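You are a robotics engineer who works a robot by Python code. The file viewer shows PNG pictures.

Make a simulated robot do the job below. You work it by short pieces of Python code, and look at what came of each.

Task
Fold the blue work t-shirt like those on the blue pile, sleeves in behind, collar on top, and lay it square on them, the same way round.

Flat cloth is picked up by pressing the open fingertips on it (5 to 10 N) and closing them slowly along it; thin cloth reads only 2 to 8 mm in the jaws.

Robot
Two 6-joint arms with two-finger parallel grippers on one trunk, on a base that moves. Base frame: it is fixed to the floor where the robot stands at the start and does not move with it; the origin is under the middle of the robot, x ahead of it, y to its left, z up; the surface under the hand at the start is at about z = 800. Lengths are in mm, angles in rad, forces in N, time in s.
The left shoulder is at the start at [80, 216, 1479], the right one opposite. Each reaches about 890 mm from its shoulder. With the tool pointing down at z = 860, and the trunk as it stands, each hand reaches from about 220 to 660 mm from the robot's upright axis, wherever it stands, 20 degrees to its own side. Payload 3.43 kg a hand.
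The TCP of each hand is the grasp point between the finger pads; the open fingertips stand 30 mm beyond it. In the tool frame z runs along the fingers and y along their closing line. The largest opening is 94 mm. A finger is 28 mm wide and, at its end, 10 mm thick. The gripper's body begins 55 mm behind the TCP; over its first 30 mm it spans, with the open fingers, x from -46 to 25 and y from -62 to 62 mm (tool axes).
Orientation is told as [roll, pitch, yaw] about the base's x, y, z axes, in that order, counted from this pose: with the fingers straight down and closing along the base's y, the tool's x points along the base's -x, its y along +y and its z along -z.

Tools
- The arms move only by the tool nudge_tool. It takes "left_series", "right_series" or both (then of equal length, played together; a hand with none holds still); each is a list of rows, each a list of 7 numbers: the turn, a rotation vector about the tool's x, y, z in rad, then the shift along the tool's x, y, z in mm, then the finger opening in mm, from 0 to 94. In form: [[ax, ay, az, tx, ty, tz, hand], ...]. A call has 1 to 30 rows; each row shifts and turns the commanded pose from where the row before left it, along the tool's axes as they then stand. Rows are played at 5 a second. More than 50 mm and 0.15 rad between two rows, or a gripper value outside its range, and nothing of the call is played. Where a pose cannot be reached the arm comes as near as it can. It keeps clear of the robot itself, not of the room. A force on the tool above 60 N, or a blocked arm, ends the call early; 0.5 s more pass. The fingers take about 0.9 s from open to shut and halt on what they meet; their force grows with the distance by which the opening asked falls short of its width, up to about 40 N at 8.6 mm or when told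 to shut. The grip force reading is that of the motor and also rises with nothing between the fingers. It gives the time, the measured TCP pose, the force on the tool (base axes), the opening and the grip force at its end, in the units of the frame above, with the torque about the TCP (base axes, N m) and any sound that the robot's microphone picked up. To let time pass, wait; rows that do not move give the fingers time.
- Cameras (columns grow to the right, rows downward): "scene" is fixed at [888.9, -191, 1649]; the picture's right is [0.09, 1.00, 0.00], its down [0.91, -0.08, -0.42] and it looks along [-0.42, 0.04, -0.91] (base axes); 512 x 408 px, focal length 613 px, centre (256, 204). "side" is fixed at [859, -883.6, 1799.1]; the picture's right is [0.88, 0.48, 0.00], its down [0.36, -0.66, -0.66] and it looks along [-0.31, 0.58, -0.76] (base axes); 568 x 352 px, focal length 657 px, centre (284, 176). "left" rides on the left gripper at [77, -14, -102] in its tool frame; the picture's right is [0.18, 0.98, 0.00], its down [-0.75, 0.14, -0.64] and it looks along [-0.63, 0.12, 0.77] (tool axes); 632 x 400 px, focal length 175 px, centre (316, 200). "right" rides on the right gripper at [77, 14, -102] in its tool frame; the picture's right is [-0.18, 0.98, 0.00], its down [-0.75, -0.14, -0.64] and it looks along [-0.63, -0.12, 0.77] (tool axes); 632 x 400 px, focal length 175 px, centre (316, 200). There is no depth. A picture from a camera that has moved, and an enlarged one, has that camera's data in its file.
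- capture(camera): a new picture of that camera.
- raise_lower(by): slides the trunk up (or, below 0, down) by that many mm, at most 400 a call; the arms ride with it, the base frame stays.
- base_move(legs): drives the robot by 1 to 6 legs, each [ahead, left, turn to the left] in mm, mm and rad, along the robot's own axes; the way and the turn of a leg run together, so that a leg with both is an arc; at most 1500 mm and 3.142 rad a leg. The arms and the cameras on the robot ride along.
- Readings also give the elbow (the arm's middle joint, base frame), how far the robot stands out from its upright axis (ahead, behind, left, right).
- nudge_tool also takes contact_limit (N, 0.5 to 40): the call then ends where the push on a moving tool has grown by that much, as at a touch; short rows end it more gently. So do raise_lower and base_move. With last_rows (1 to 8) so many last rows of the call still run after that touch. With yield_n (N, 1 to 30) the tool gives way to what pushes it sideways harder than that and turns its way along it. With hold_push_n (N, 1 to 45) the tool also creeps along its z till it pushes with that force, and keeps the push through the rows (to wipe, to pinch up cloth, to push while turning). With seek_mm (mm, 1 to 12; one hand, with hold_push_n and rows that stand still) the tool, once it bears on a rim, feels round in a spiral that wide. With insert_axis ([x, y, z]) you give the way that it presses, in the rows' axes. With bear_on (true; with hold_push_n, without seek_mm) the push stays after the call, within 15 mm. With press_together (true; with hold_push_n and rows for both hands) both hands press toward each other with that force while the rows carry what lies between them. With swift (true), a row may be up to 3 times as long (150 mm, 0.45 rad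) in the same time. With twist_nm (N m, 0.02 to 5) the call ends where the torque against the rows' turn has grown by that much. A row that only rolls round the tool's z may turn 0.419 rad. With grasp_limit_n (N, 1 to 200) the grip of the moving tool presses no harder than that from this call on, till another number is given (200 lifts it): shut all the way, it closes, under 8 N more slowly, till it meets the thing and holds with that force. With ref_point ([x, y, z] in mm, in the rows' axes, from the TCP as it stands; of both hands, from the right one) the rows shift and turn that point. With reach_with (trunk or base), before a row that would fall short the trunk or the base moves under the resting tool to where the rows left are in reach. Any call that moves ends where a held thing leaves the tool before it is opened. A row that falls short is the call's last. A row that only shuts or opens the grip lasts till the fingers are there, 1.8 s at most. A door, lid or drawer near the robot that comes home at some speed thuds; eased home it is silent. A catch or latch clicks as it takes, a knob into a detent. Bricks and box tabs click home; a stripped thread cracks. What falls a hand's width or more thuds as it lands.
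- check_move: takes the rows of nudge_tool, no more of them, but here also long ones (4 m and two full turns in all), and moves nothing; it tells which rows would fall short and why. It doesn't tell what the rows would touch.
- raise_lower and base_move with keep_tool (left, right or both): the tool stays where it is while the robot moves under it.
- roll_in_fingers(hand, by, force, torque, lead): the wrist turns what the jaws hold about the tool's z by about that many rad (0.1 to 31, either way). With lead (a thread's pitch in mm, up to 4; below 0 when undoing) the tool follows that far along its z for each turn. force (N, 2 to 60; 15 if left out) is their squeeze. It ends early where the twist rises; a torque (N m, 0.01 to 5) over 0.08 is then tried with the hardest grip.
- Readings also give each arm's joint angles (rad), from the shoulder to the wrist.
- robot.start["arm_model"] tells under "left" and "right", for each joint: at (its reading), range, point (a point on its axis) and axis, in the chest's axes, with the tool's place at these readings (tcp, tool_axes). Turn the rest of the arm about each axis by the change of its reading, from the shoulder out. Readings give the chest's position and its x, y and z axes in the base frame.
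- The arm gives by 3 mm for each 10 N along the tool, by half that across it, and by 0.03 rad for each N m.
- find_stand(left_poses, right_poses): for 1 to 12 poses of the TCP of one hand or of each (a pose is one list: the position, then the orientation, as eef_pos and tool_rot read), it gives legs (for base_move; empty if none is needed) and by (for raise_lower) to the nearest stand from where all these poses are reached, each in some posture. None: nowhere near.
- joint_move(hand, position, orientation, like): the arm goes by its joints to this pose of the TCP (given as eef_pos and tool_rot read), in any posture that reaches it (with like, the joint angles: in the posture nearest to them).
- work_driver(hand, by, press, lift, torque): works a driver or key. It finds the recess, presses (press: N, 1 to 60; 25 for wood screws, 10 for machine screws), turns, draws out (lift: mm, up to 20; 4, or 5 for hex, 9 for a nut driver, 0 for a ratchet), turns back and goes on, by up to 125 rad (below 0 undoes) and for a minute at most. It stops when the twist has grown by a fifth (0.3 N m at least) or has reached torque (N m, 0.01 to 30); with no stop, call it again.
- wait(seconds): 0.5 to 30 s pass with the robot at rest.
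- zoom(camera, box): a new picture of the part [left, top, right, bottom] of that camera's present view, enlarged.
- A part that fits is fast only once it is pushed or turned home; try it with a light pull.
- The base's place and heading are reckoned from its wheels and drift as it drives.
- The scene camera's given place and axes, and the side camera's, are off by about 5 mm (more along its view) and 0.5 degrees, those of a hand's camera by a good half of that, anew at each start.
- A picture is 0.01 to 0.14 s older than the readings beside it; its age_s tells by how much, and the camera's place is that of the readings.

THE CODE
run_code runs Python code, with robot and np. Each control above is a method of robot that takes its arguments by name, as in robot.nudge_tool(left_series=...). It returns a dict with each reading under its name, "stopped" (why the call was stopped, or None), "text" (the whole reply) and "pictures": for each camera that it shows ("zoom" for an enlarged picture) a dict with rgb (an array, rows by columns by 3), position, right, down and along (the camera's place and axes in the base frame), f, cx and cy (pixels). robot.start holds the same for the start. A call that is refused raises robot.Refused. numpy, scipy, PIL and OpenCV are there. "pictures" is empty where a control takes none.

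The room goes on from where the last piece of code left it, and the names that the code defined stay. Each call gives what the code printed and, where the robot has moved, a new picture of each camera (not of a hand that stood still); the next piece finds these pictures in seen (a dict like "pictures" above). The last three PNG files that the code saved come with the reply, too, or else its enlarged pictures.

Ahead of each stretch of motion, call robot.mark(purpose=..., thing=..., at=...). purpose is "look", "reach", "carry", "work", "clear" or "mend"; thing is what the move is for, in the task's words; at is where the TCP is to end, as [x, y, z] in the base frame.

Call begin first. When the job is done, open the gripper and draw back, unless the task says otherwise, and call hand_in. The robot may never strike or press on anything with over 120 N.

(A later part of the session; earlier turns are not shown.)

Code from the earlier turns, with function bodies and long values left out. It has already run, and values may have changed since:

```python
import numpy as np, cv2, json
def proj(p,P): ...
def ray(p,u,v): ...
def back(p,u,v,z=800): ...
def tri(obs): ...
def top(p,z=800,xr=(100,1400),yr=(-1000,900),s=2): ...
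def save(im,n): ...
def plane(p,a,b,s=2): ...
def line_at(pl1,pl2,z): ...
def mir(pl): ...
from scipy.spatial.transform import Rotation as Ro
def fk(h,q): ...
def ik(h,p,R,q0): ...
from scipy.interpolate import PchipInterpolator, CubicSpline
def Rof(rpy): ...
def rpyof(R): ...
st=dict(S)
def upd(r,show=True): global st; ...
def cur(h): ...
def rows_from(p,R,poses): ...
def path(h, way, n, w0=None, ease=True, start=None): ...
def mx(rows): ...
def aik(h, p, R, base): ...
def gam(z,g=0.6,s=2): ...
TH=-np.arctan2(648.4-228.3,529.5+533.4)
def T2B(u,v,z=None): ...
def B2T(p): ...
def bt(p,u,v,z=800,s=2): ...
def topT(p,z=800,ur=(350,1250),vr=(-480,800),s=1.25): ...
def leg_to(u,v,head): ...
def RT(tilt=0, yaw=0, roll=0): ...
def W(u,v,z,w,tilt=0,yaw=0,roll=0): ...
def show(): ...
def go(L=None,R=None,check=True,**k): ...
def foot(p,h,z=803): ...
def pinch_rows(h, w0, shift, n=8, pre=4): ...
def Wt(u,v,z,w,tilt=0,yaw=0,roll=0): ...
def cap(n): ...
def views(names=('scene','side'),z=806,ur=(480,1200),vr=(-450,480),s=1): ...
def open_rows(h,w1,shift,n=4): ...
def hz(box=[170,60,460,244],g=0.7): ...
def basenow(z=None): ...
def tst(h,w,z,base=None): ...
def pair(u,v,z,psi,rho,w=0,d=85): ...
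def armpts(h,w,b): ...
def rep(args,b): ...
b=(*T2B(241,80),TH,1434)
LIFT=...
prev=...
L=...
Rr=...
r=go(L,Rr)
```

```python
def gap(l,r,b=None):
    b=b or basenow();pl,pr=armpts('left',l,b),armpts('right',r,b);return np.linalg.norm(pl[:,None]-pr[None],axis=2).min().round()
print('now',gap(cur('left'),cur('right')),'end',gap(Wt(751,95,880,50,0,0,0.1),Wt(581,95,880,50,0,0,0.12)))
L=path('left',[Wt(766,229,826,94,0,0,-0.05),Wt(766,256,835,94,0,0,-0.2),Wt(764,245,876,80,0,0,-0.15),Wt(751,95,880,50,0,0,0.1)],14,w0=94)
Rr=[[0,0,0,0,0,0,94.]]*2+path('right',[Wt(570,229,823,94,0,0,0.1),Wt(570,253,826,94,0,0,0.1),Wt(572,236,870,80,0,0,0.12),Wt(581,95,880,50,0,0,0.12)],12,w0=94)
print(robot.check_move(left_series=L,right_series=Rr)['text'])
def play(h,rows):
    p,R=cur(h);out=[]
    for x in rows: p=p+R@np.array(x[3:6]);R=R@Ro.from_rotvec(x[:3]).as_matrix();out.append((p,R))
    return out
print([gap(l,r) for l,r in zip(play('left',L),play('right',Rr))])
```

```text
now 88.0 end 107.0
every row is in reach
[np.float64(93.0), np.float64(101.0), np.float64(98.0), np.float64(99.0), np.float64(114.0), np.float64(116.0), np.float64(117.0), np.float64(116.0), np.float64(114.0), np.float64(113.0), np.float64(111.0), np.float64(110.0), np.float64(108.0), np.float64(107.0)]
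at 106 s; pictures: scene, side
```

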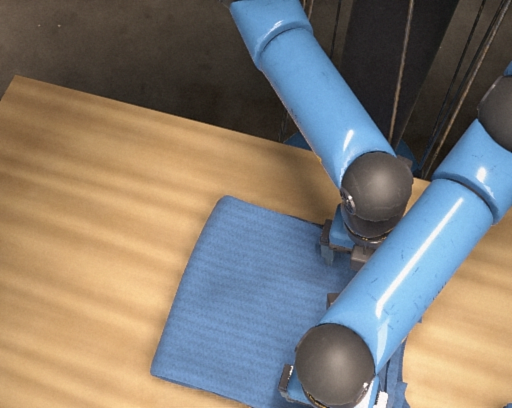

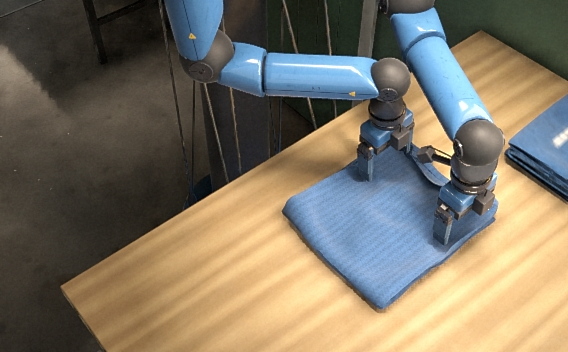

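```python
r=go(L,Rr)
if r:
    upd(robot.base_move(legs=[leg_to(241,78,0)]));show();print(B2T(st['robot x, y, heading'][:2]))
    save(topT(cap('left'),812,(480,900),(-120,400),0.6),'t0.png');save(topT(cap('right'),812,(480,900),(-120,400),0.6),'t1.png')
    save(gam(robot.zoom(camera='side',box=[270,120,520,320])['pictures']['zoom'],1.0),'z1.png')
```

```text
t 109.4 stopped None
  left [732.3, -190.8, 907.8] [0.11, 0.0, -0.37] F [-0.1, -0.9, 0.2] w 49.6 g 0.0 elb [558.0, 59.0, 1145.0]
  right [574.5, -128.7, 909.1] [0.117, 0.002, -0.37] F [0.5, -1.2, 1.3] w 49.6 g 0.1 elb [249.0, -152.0, 1071.0]
   left joints allow a turn about the tool's z of: [3.665, -2.269]
   right joints allow a turn about the tool's z of: [2.618, -3.316]
   trunk travel left (down, up): [-766.0, 74.0]
   robot x, y, heading: [286.5, 79.5, -0.379]
   stands out: [570.0, 390.0, 370.0, 350.0]
   chest position: [288.2, 77.9, 1434.1]
 T left [751.2  91.7 907.8] tip [751.1  95.  878. ] F [ 0.2 -0.9  0.2] w 49.6
 T right [581.6  91.5 909.1] tip [581.5  95.  879.3] F [ 0.9 -0.9  1.3] w 49.6
t 111.2 stopped None
  left [699.9, -284.6, 907.1] [0.112, 0.0, -0.365] F [0.3, -1.1, -0.1] w 49.6 g 0.1 elb [525.0, -33.0, 1145.0]
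  right [541.8, -222.8, 908.8] [0.12, 0.002, -0.365] F [1.5, 1.4, 1.5] w 49.6 g 0.0 elb [217.0, -246.0, 1071.0]
   trunk travel left (down, up): [-766.0, 74.0]
   robot x, y, heading: [250.9, -17.8, -0.374]
   stands out: [570.0, 390.0, 330.0, 370.0]
   chest position: [254.0, -18.9, 1434.1]
 T left [755.5  -7.4 907.1] tip [755.5  -4.1 877.3] F [ 0.7 -0.9 -0.1] w 49.6
 T right [585.8  -8.1 908.8] tip [585.7  -4.5 879. ] F [0.9 1.9 1.5] w 49.6
[239.87863339  75.66961903]
at 111 s; pictures: scene, right, left, side, t0.png, t1.png, z1.png
```

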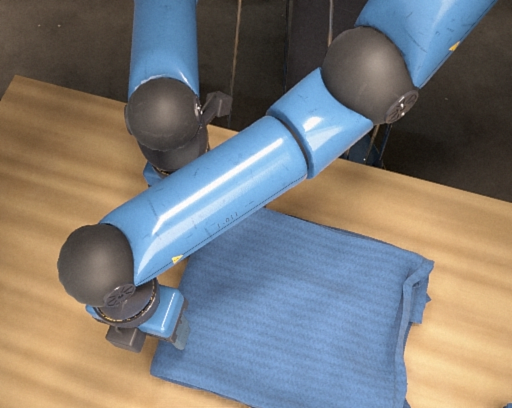

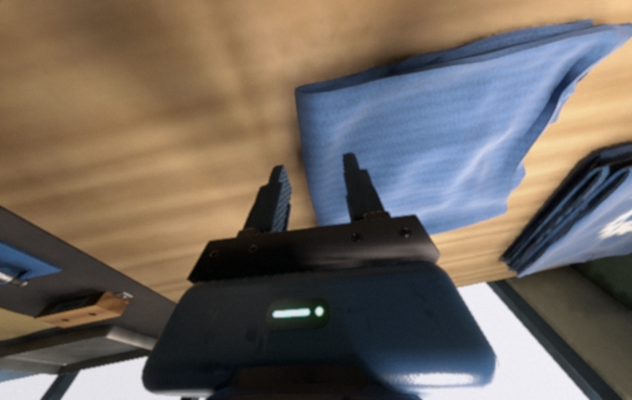

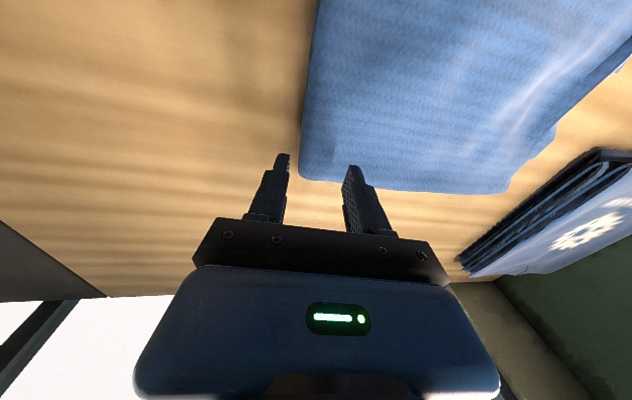

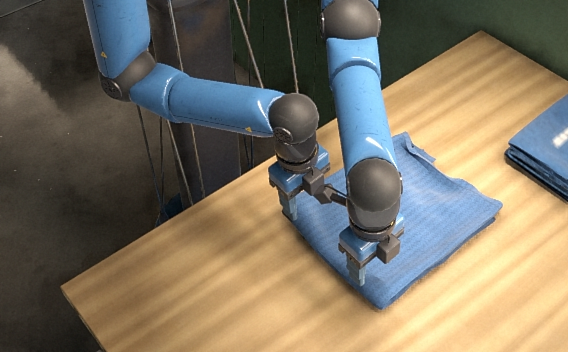

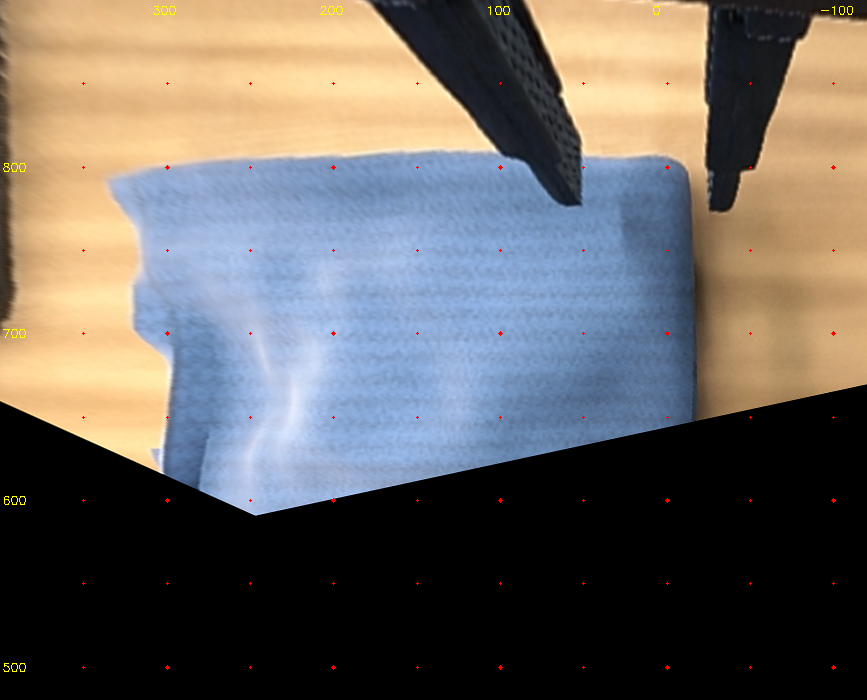

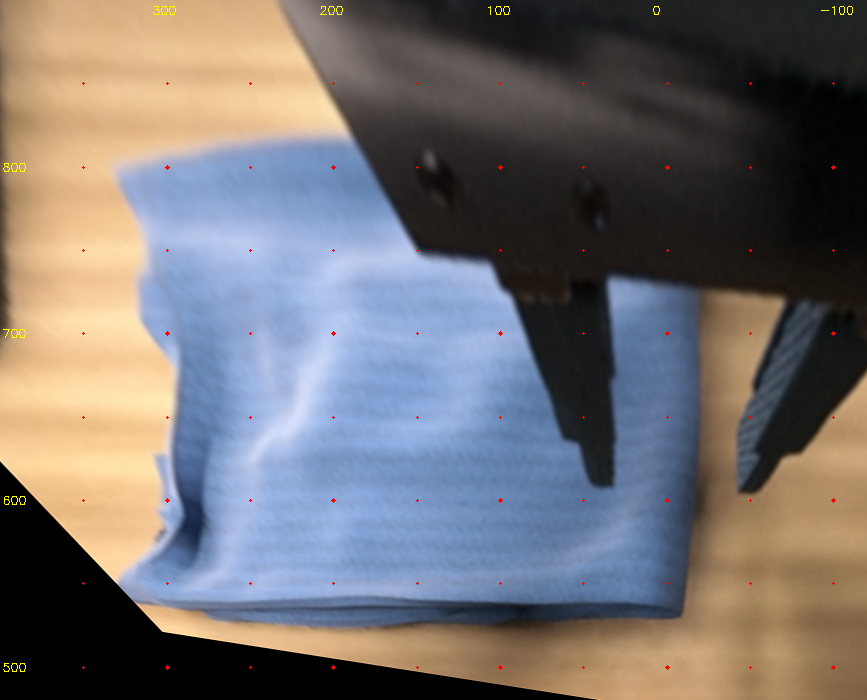

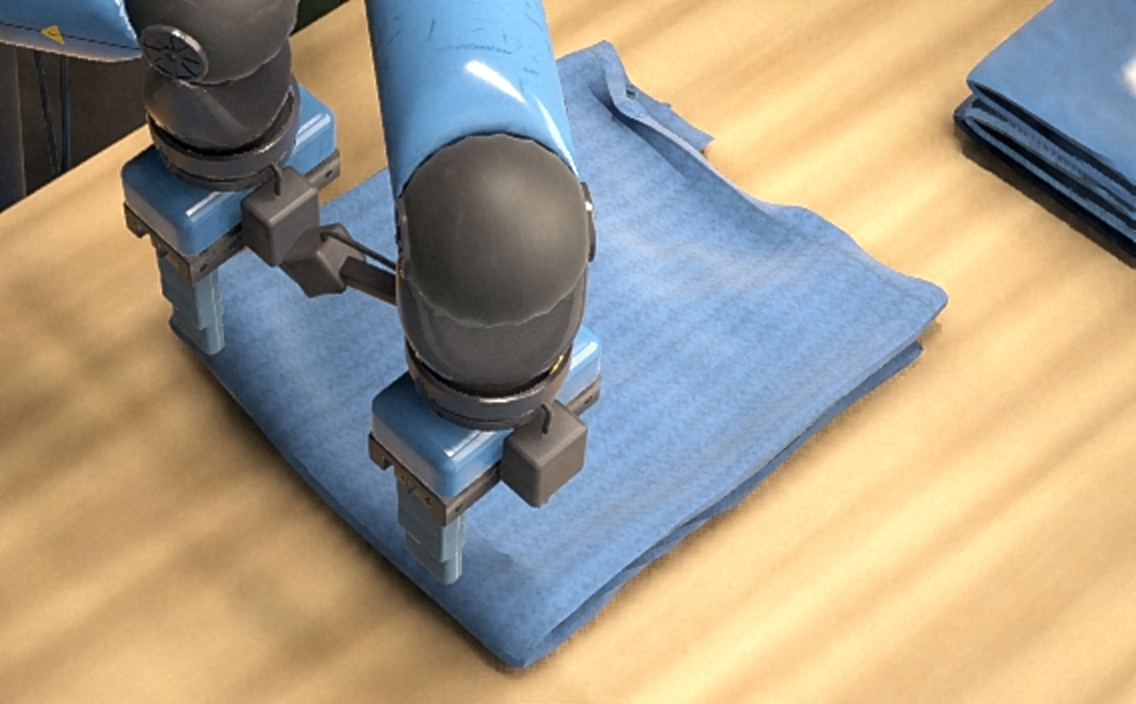

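```python
L=path('left',[Wt(753,-2,840,50,0,0,0.11),Wt(753,-1,810,50,0,0,0.11)],5)
Rr=path('right',[Wt(583,-1,840,50,0,0,0.11),Wt(583,0,810,50,0,0,0.11)],5)
r=go(L,Rr)
if r: hz()
```

```text
t 112.6 stopped None
  left [699.5, -278.3, 840.6] [0.11, 0.0, -0.374] F [-0.8, -0.7, 1.4] w 49.6 g 0.1 elb [533.0, -45.0, 1158.0]
  right [542.0, -215.3, 840.1] [0.108, 0.0, -0.374] F [-0.4, -0.8, 3.9] w 49.6 g 0.0 elb [215.0, -246.0, 1072.0]
   left joints allow a turn about the tool's z of: [3.665, -2.269]
   right joints allow a turn about the tool's z of: [2.443, -3.316]
   trunk travel left (down, up): [-766.0, 74.0]
   robot x, y, heading: [251.1, -17.4, -0.374]
   stands out: [560.0, 390.0, 330.0, 370.0]
   chest position: [255.0, -15.3, 1434.1]
 T left [752.8  -1.7 840.6] tip [752.8   1.6 810.8] F [-0.5 -0.9  1.4] w 49.6
 T right [583.2  -1.  840.1] tip [583.2   2.2 810.3] F [-0.1 -0.9  3.9] w 49.6
at 113 s; pictures: scene, right, left, side, z0.png
```

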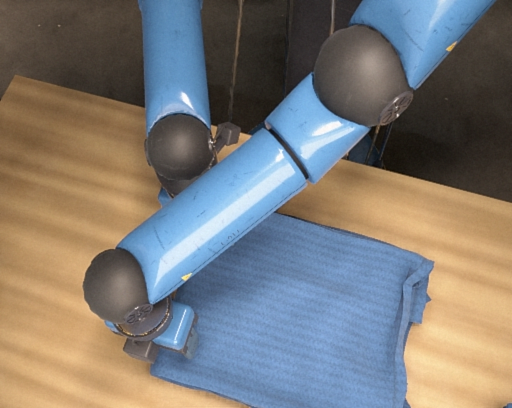

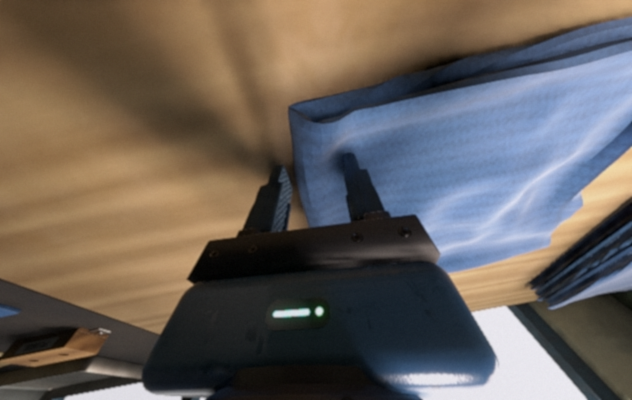

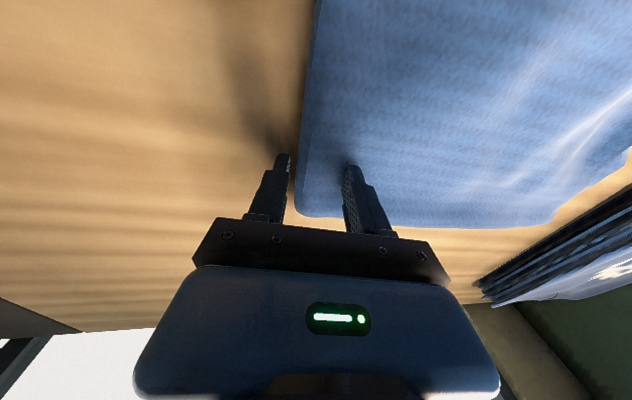

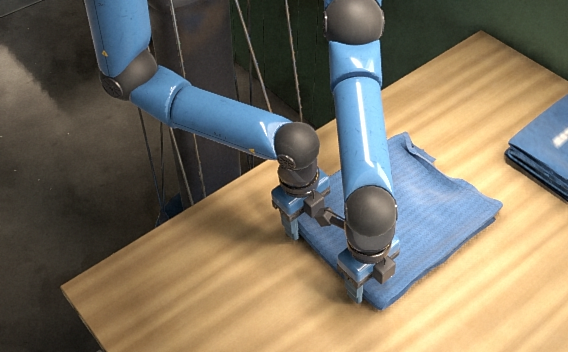

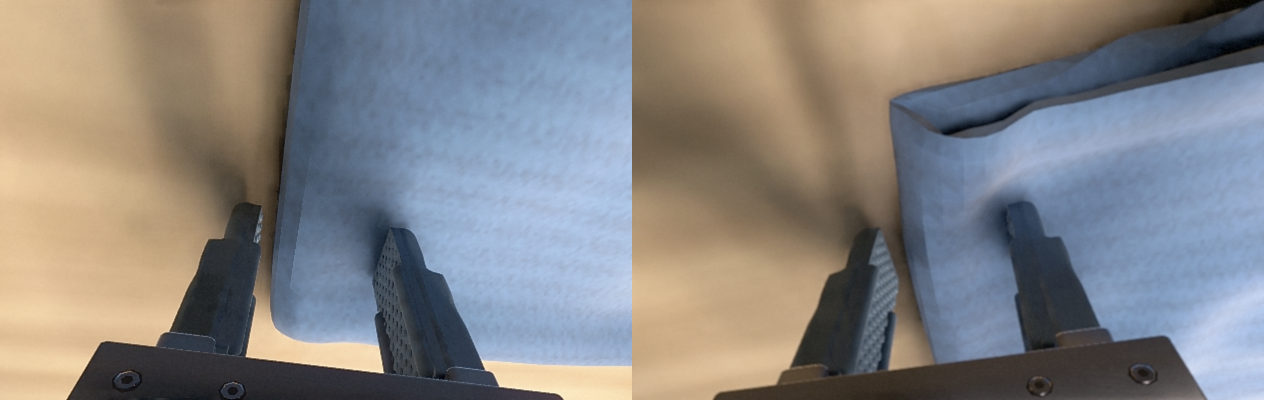

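```python
robot.mark(purpose='work',thing='pinch up the fold end of the blue work t-shirt',at=T2B(753,15,837).tolist())
r=go(pinch_rows('left',50,(0,17),n=8,pre=4),pinch_rows('right',50,(0,17),n=8,pre=4),check=False,hold_push_n=6)
hz();save(gam(robot.zoom(camera='side',box=[250,150,480,330])['pictures']['zoom'],1.0),'z1.png')
```

```text
t 115.6 stopped None
  left [705.1, -262.4, 837.3] [0.106, -0.005, -0.381] F [-1.1, -2.7, 5.6] w 8.7 g 11.3 elb [531.0, -30.0, 1146.0]
  right [547.3, -199.4, 837.5] [0.108, -0.005, -0.373] F [1.2, -4.4, 5.2] w 7.8 g 12.6 elb [222.0, -248.0, 1071.0]
   left joints allow a turn about the tool's z of: [3.491, -2.269]
   right joints allow a turn about the tool's z of: [2.443, -3.316]
   trunk travel left (down, up): [-766.0, 74.0]
   robot x, y, heading: [251.1, -17.4, -0.374]
   stands out: [560.0, 390.0, 330.0, 370.0]
   chest position: [254.1, -15.3, 1434.1]
 T left [752.2  15.1 837.3] tip [752.4  18.3 807.5] F [-0.  -2.9  5.6] w 8.7
 T right [582.3  15.7 837.5] tip [582.4  19.  807.7] F [ 2.7 -3.7  5.2] w 7.8
at 116 s; pictures: scene, right, left, side, z0.png, z1.png
```

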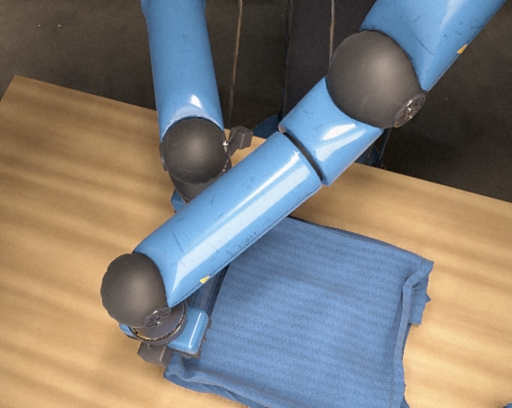

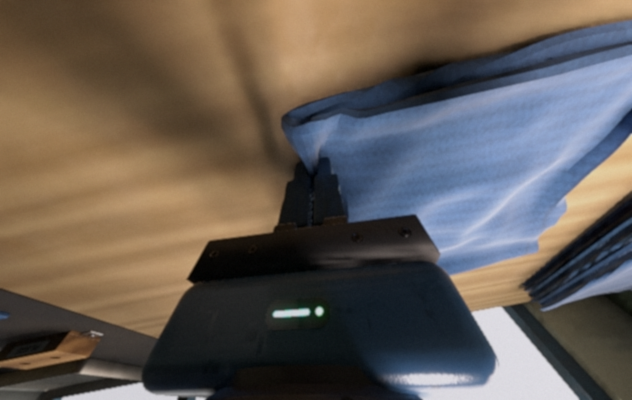

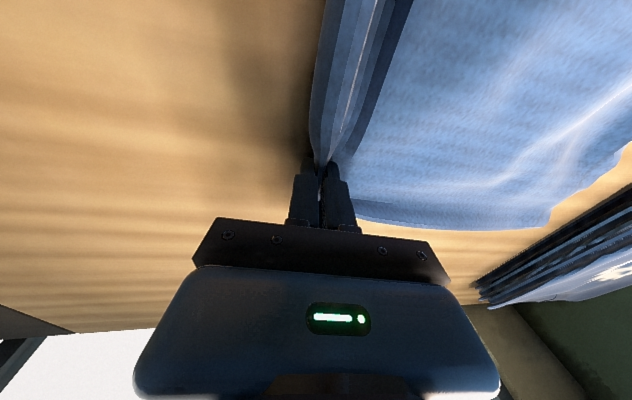

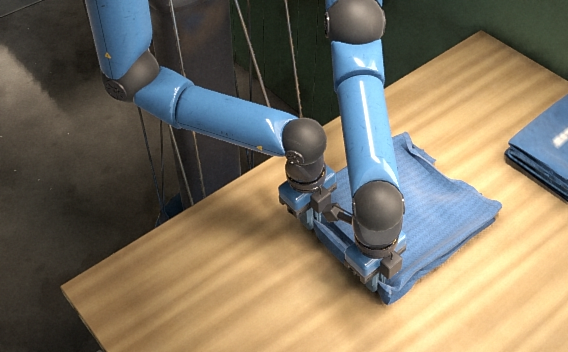

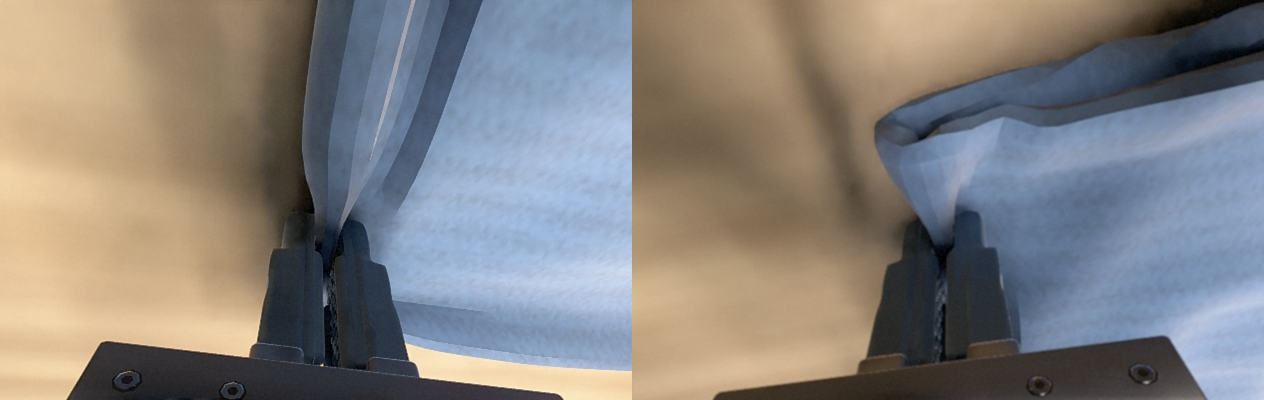

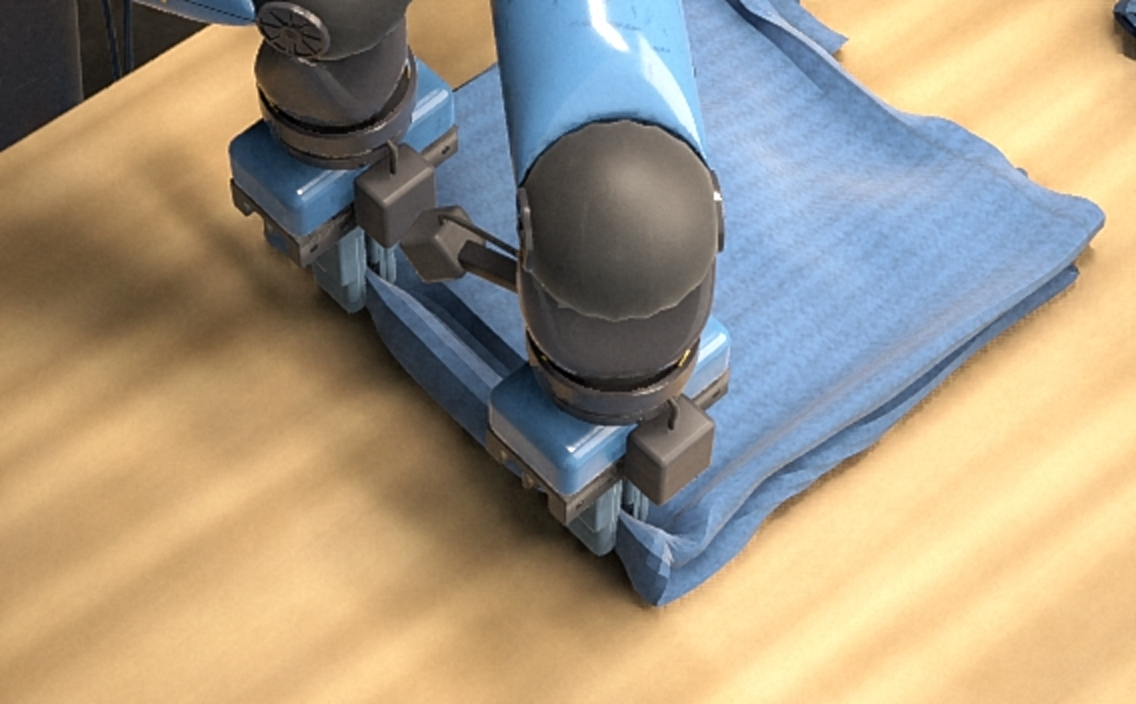

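```python
def pair_rows(keys,n,w=0,ease=True):
    K=np.array(keys,float);d=np.diff(K,axis=0)
    t=np.r_[0,np.cumsum(np.maximum(np.linalg.norm(d[:,:3],axis=1)+60*abs(d[:,3]),300*np.hypot(d[:,3],d[:,4])))];t/=t[-1]
    s=np.arange(1,n+1)/n
    if ease: s=np.clip(0.5*s+0.5*(3*s**2-2*s**3),0,1)
    Q=PchipInterpolator(t,K)(s);ps=[pair(*q,w=w) for q in Q]
    return rows_from(*cur('left'),[p[0] for p in ps]),rows_from(*cur('right'),[p[1] for p in ps])
K=[(667.4,18.6,807.6,0,-0.11),(672,24,850,0.05,-0.04),(708,54,900,0.32,0.14),(755,106,960,0.66,0.42),(795,170,1030,0.97,0.66)]
L,Rr=pair_rows(K,17);print(mx(L),mx(Rr))
robot.mark(purpose='carry',thing='folded blue work t-shirt onto the blue pile',at=T2B(715,655,880).tolist())
r=go(L,Rr)
```

```text
(np.float64(0.1), np.float64(23.9)) (np.float64(0.1), np.float64(19.4))
t 120.0 stopped None
  left [862.3, -70.9, 1051.2] [-0.651, 0.003, 0.597] F [0.5, 0.0, -1.0] w 7.7 g 7.7 elb [513.0, 122.0, 1087.0]
  right [722.7, -167.1, 1052.0] [-0.658, 0.005, 0.586] F [0.8, 0.4, 1.5] w 7.3 g 9.7 elb [382.0, -186.0, 1100.0]
   left joints allow a turn about the tool's z of: [4.014, -1.92]
   right joints allow a turn about the tool's z of: [3.316, -2.443]
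   trunk travel left (down, up): [-766.0, 74.0]
   robot x, y, heading: [251.1, -17.3, -0.374]
   stands out: [620.0, 390.0, 330.0, 370.0]
   chest position: [255.4, -14.8, 1434.1]
 T left [ 828.   251.  1051.2] tip [ 843.   240.7 1027.3] F [ 0.5  0.2 -1. ] w 7.7
 T right [ 733.5  110.2 1052. ] tip [ 748.5   99.7 1028.3] F [0.6 0.7 1.5] w 7.3
at 120 s; pictures: scene, right, left, side
```

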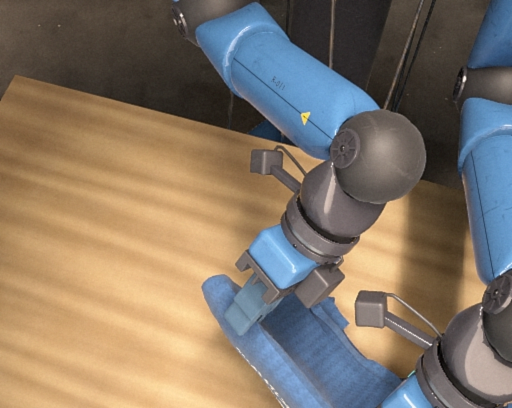

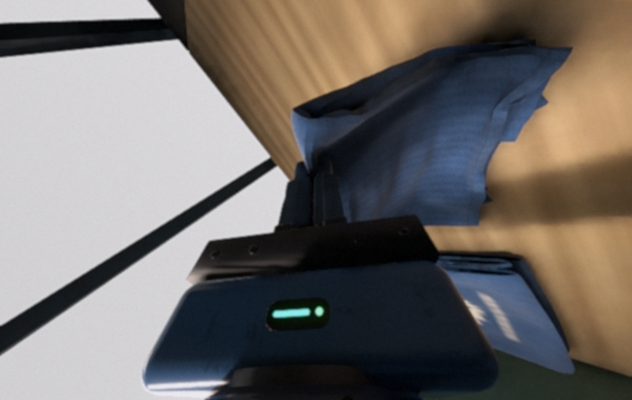

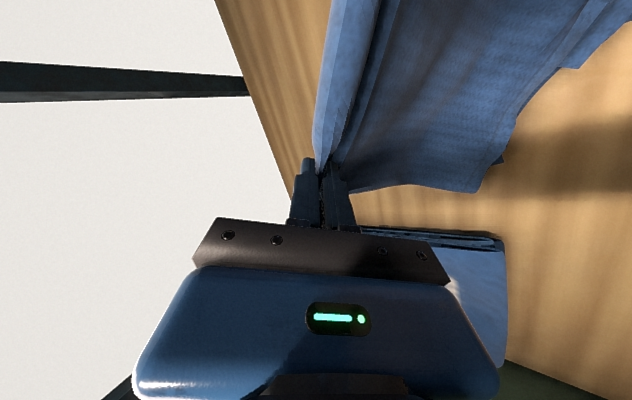

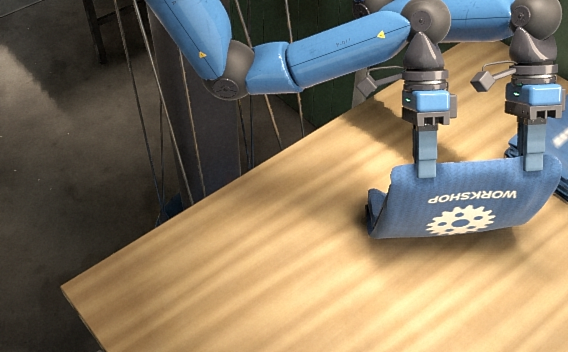

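```python
K=[(795.5,170,1029,0.97,0.66),(812,218,1110,1.25,0.85),(822,255,1205,1.45,1.0)]
L,Rr=pair_rows(K,12);print(mx(L),mx(Rr))
r=go(L,Rr)
if r: hz([60,0,570,322])
```

```text
(np.float64(0.065), np.float64(19.9)) (np.float64(0.065), np.float64(19.6))
t 123.2 stopped None
  left [875.9, 22.3, 1221.1] [-1.002, 0.005, 1.077] F [1.3, -0.8, -1.0] w 7.7 g 7.7 elb [520.0, 138.0, 1088.0]
  right [795.0, -127.3, 1221.3] [-1.002, -0.002, 1.073] F [-0.5, 1.3, 1.3] w 7.1 g 9.8 elb [424.0, -156.0, 1127.0]
   left joints allow a turn about the tool's z of: [4.363, -1.571]
   right joints allow a turn about the tool's z of: [3.84, -1.92]
   trunk travel left (down, up): [-766.0, 74.0]
   robot x, y, heading: [251.1, -17.3, -0.374]
   stands out: [600.0, 390.0, 330.0, 370.0]
   chest position: [255.5, -14.9, 1434.1]
 T left [ 806.4  342.7 1221.1] tip [ 831.5  339.7 1204.9] F [ 1.5 -0.3 -1. ] w 7.7
 T right [ 786.1  173.8 1221.3] tip [ 811.2  170.8 1205.1] F [-0.9  1.   1.3] w 7.1
at 124 s; pictures: scene, right, left, side, z0.png
```

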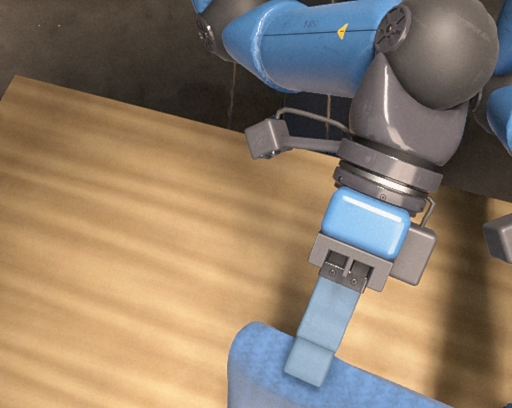

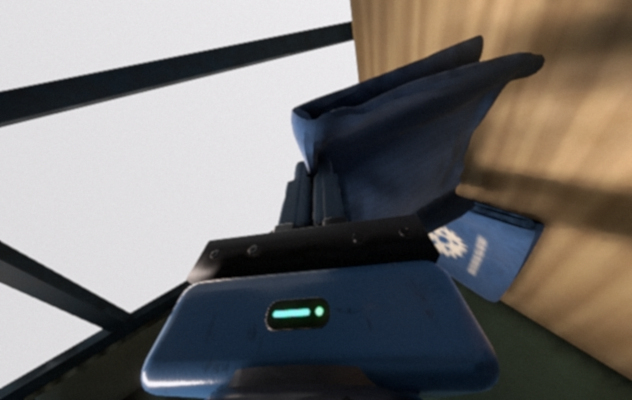

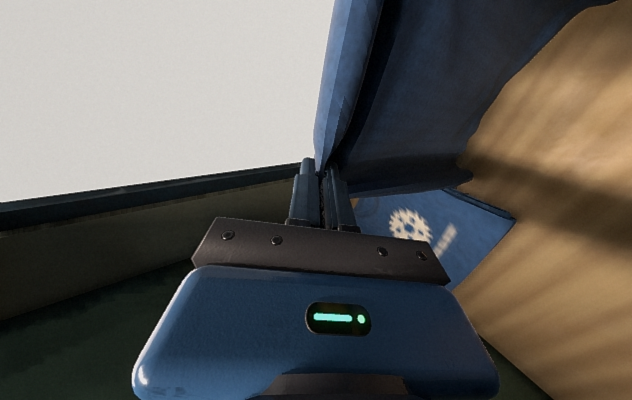

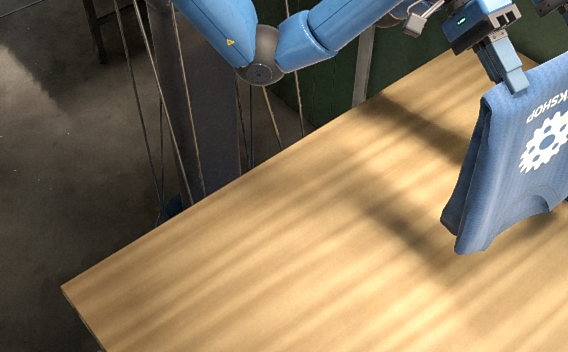

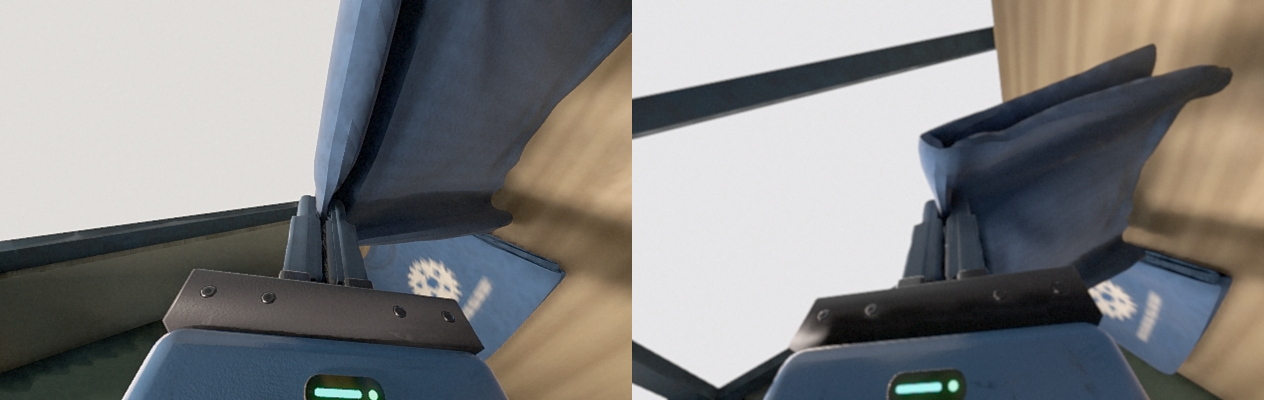

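```python
P5={n:cap(n) for n in('left','right','side')}
for n,o in dict(hem=[(P5['right'],542,60),(P5['side'],442,221)],shoulder=[(P5['right'],481,38),(P5['side'],457,252)]).items():
    X,e=tri(o);print(n,B2T(X).round(),e)
save(gam(robot.zoom(camera='side',box=[400,40,568,270])['pictures']['zoom'],0.9),'z0.png')
zp=robot.zoom(camera='left',box=[340,170,530,300])['pictures']['zoom'];save(topT(zp,850,(620,1150),(350,780),0.6),'t0.png')
zr=robot.zoom(camera='right',box=[410,180,570,320])['pictures']['zoom'];save(topT(zr,850,(620,1150),(350,780),0.6),'t1.png')
```

```text
hem [773. 151. 886.] [array([ 5. , -3.8]), array([ 2.4, -0.3])]
shoulder [837. 111. 899.] [array([ 3.3, -3.5]), array([ 2.4, -0.4])]
at 124 s; pictures: z0.png, t0.png, t1.png
```

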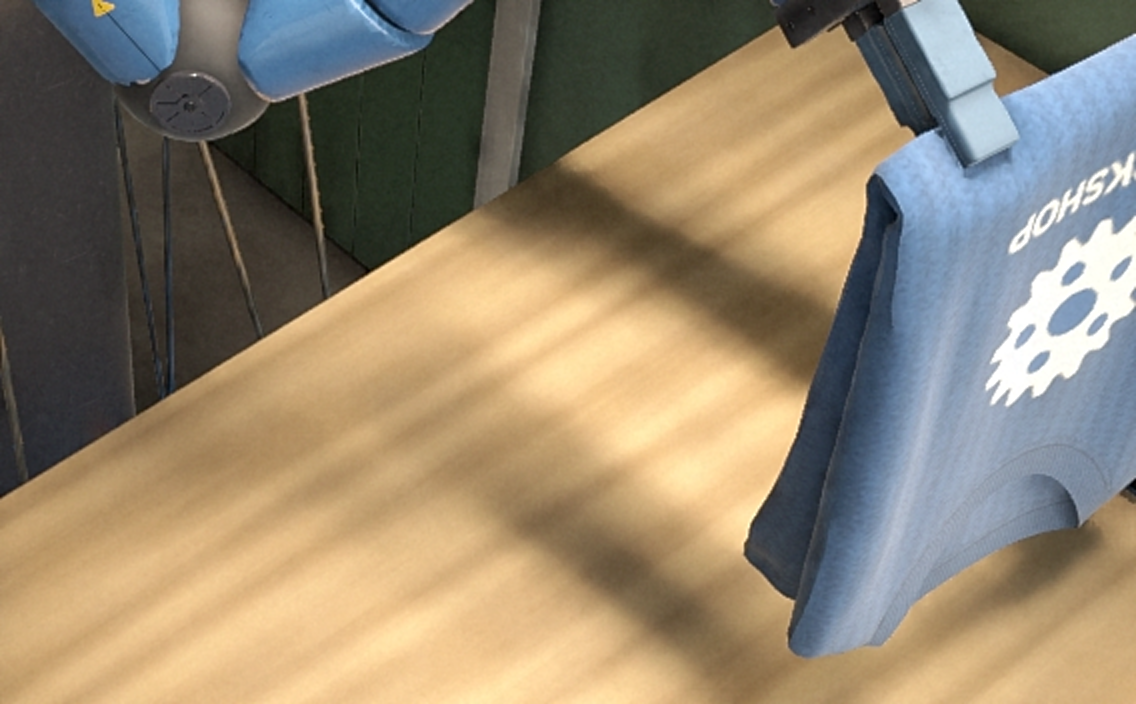

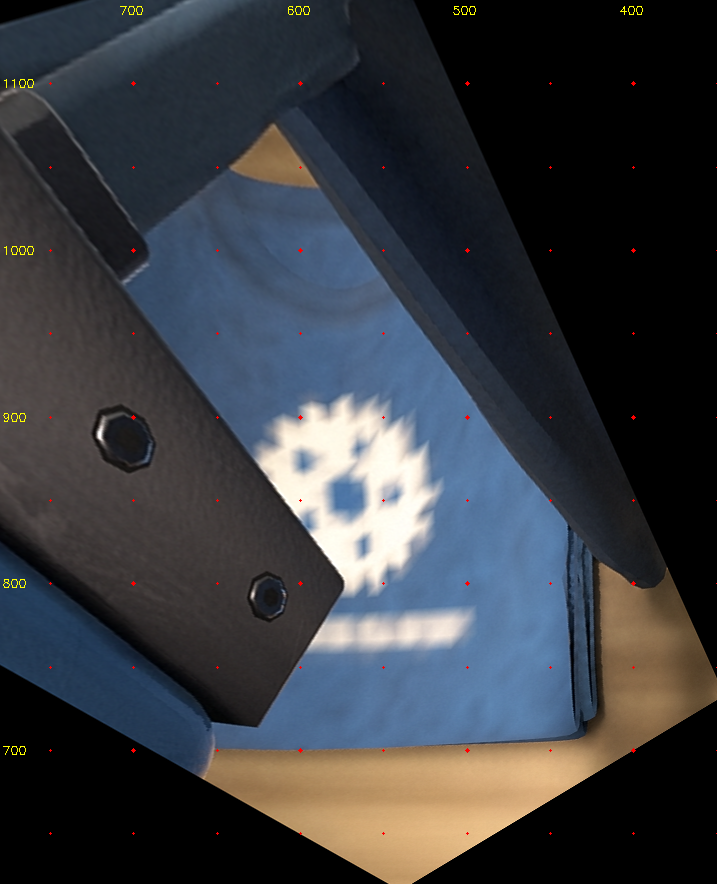

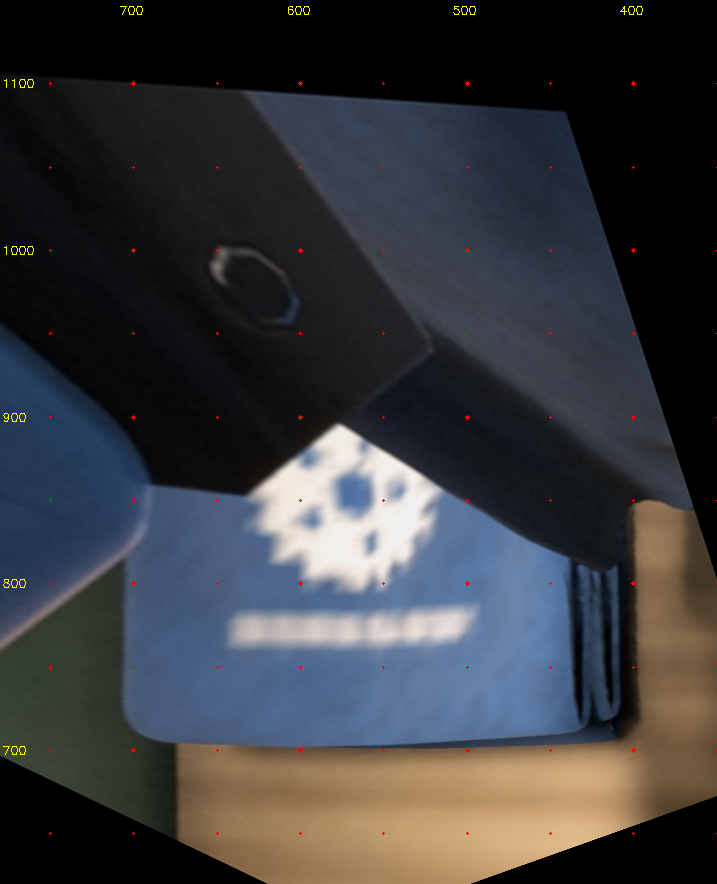

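```python
K=[(821.4,255,1205,1.45,1.0),(880,222,1228,1.45,1.05),(960,172,1235,1.45,1.1)]
L,Rr=pair_rows(K,9);print(mx(L),mx(Rr))
r=go(L,Rr)
if r:
    upd(robot.base_move(legs=[leg_to(243,380,0.12)]));show();print(B2T(st['robot x, y, heading'][:2]),st['robot x, y, heading'][2]-TH)
    save(topT(cap('left'),850,(620,1200),(300,800),0.7),'t0.png');save(topT(cap('right'),850,(620,1200),(300,800),0.7),'t1.png')
```

```text
(np.float64(0.014), np.float64(22.3)) (np.float64(0.014), np.float64(22.3))
t 126.4 stopped None
  left [972.8, -106.3, 1248.3] [-1.1, -0.004, 1.073] F [0.8, 0.3, -0.6] w 7.7 g 6.8 elb [592.0, 76.0, 1130.0]
  right [892.7, -255.0, 1248.0] [-1.096, 0.002, 1.077] F [-1.4, -0.8, 3.7] w 7.1 g 9.7 elb [478.0, -209.0, 1152.0]
   left joints allow a turn about the tool's z of: [4.363, -1.396]
   right joints allow a turn about the tool's z of: [4.014, -1.92]
   trunk travel left (down, up): [-766.0, 74.0]
   robot x, y, heading: [251.1, -17.3, -0.374]
   stands out: [740.0, 390.0, 330.0, 370.0]
   chest position: [255.4, -14.9, 1434.1]
 T left [ 943.8  258.7 1248.3] tip [ 970.3  255.5 1234.7] F [ 0.6  0.6 -0.6] w 7.7
 T right [ 923.9   91.  1248. ] tip [ 950.4   87.8 1234.3] F [-1.  -1.3  3.7] w 7.1
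t 129.7 stopped None
  left [1091.5, 255.4, 1248.3] [-1.099, -0.002, 1.187] F [1.6, 0.3, -0.9] w 7.7 g 7.6 elb [693.0, 392.0, 1130.0]
  right [1029.2, 98.7, 1247.8] [-1.096, 0.004, 1.19] F [1.0, -2.4, 0.2] w 7.1 g 9.1 elb [611.0, 96.0, 1152.0]
   trunk travel left (down, up): [-766.0, 74.0]
   robot x, y, heading: [366.1, 263.4, -0.259]
   stands out: [740.0, 370.0, 360.0, 340.0]
   chest position: [369.0, 264.9, 1434.1]
 T left [ 921.2  638.7 1248.3] tip [ 947.9  638.6 1234.7] F [ 1.4  0.9 -0.9] w 7.7
 T right [ 920.9  470.1 1247.8] tip [ 947.6  469.9 1234.1] F [ 1.8 -1.9  0.2] w 7.1
[243.65317793 379.52852183] 0.11739572062259007
at 132 s; pictures: scene, right, left, side, t0.png, t1.png
```

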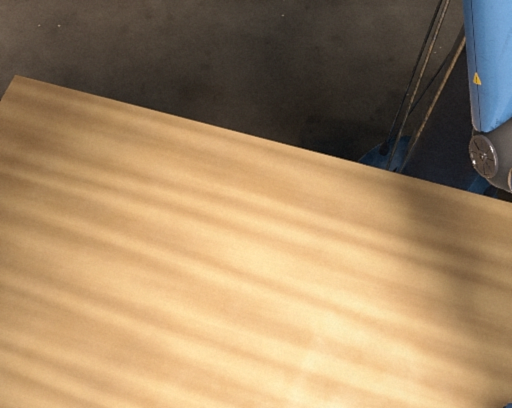

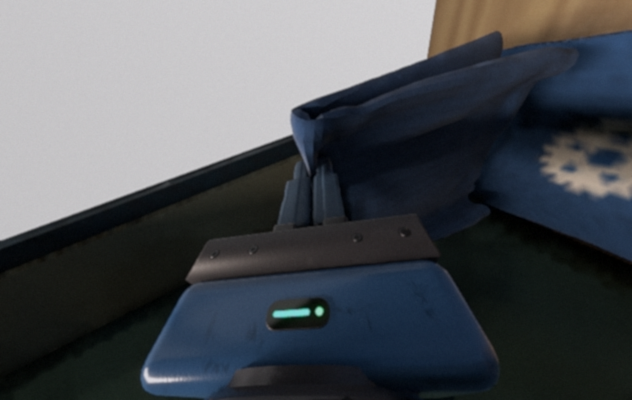

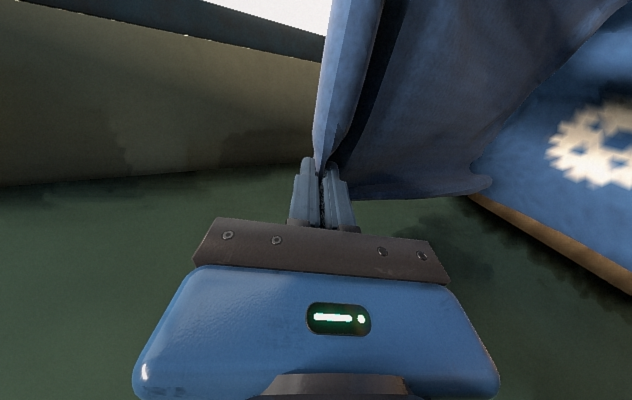

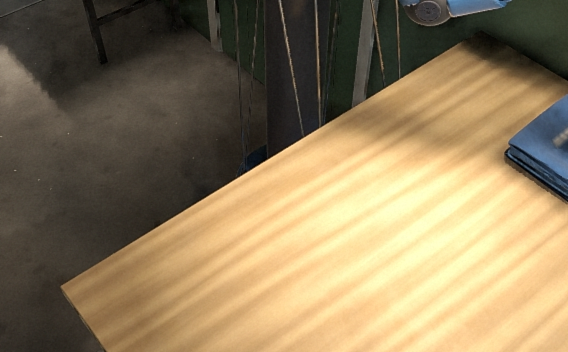

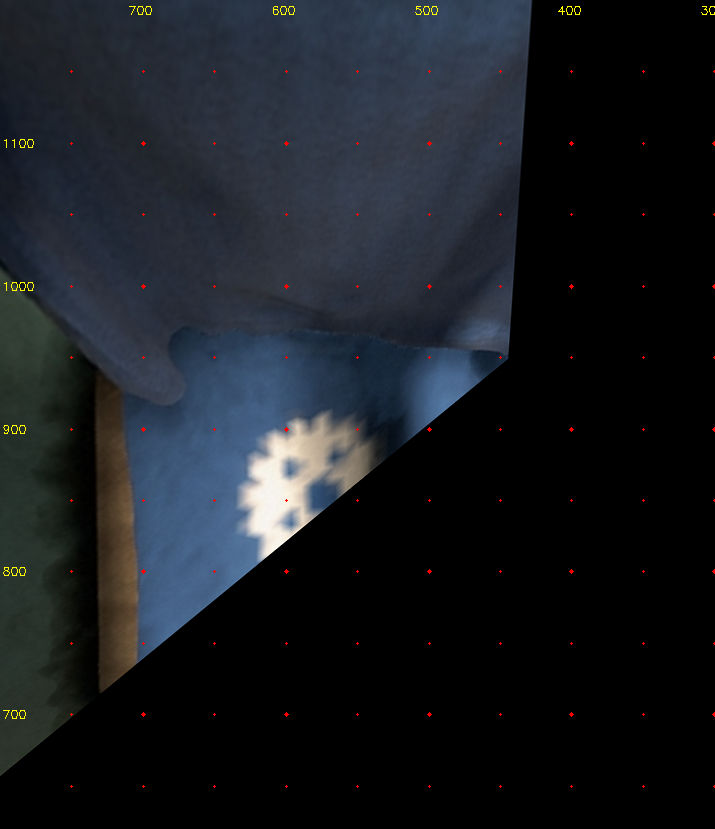

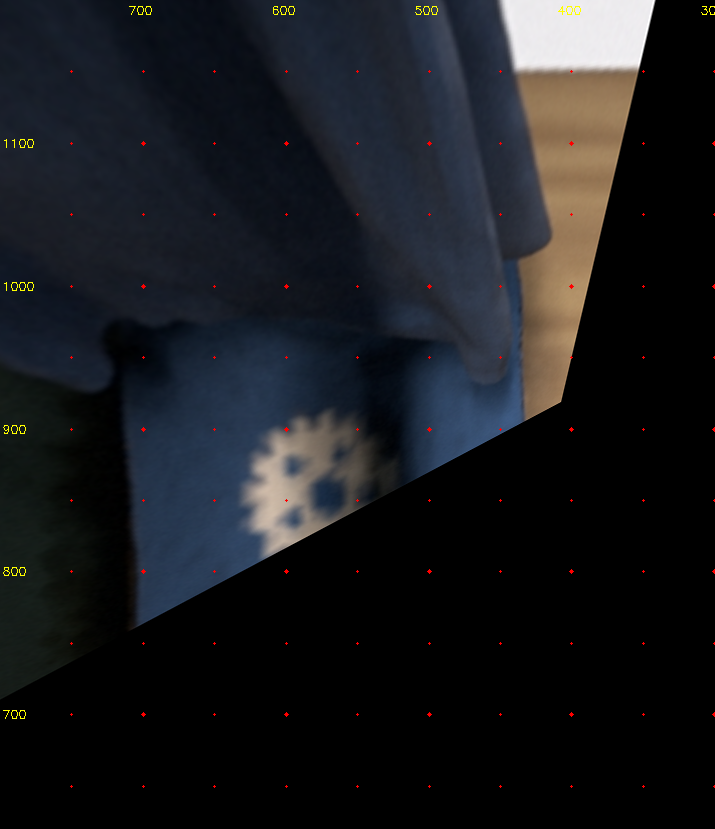

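```python
hp=np.pi/2
K=[(947.8,554.2,1234.4,hp-0.005,1.1),(1050,566,1228,hp,1.15),(1095,570,1195,hp,1.2),(1090,570,1152,hp,1.2),(1040,570,1125,hp,1.2),(985,570,1080,hp,1.2)]
b=basenow()
for k in K: rep(k,b)
L,Rr=pair_rows(K,22);print(mx(L),mx(Rr))
r=go(L,Rr)
if r:
    save(np.hstack([gam(cap(h),0.6,1) for h in('left','right')]),'z0.png')
```

```text
(947.8, 554.2, 1234.4, 1.5657963267948967, 1.1) L True 450 1.31 R True 495 1.36 gap 170.0 vmax 640.0
(1050, 566, 1228, 1.5707963267948966, 1.15) L True 549 1.03 R True 583 1.08 gap 170.0 vmax 651.0
(1095, 570, 1195, 1.5707963267948966, 1.2) L True 599 0.77 R True 628 0.85 gap 170.0 vmax 655.0
(1090, 570, 1152, 1.5707963267948966, 1.2) L True 606 0.68 R True 636 0.78 gap 170.0 vmax 655.0
(1040, 570, 1125, 1.5707963267948966, 1.2) L True 570 0.72 R True 605 0.85 gap 170.0 vmax 655.0
(985, 570, 1080, 1.5707963267948966, 1.2) L True 541 0.69 R True 583 0.87 gap 169.0 vmax 655.0
(np.float64(0.02), np.float64(21.1)) (np.float64(0.02), np.float64(21.1))
t 137.5 stopped None
  left [1131.2, 256.7, 1091.3] [-1.201, -0.002, 1.192] F [1.2, 0.5, 0.2] w 7.7 g 6.8 elb [650.0, 410.0, 1104.0]
  right [1068.5, 98.9, 1091.3] [-1.197, -0.002, 1.194] F [-0.2, -0.9, 3.6] w 7.1 g 9.6 elb [584.0, 86.0, 1131.0]
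   left joints allow a turn about the tool's z of: [4.363, -1.571]
   right joints allow a turn about the tool's z of: [3.665, -2.269]
   trunk travel left (down, up): [-766.0, 74.0]
   robot x, y, heading: [366.1, 263.2, -0.259]
   stands out: [770.0, 370.0, 360.0, 340.0]
   chest position: [368.5, 262.9, 1434.1]
 T left [ 957.7  654.5 1091.3] tip [ 985.6  654.5 1080.5] F [0.9 0.9 0.2] w 7.7
 T right [ 957.3  484.7 1091.3] tip [ 985.3  484.7 1080.3] F [ 0.1 -0.9  3.6] w 7.1
at 138 s; pictures: scene, right, left, side, z0.png
```

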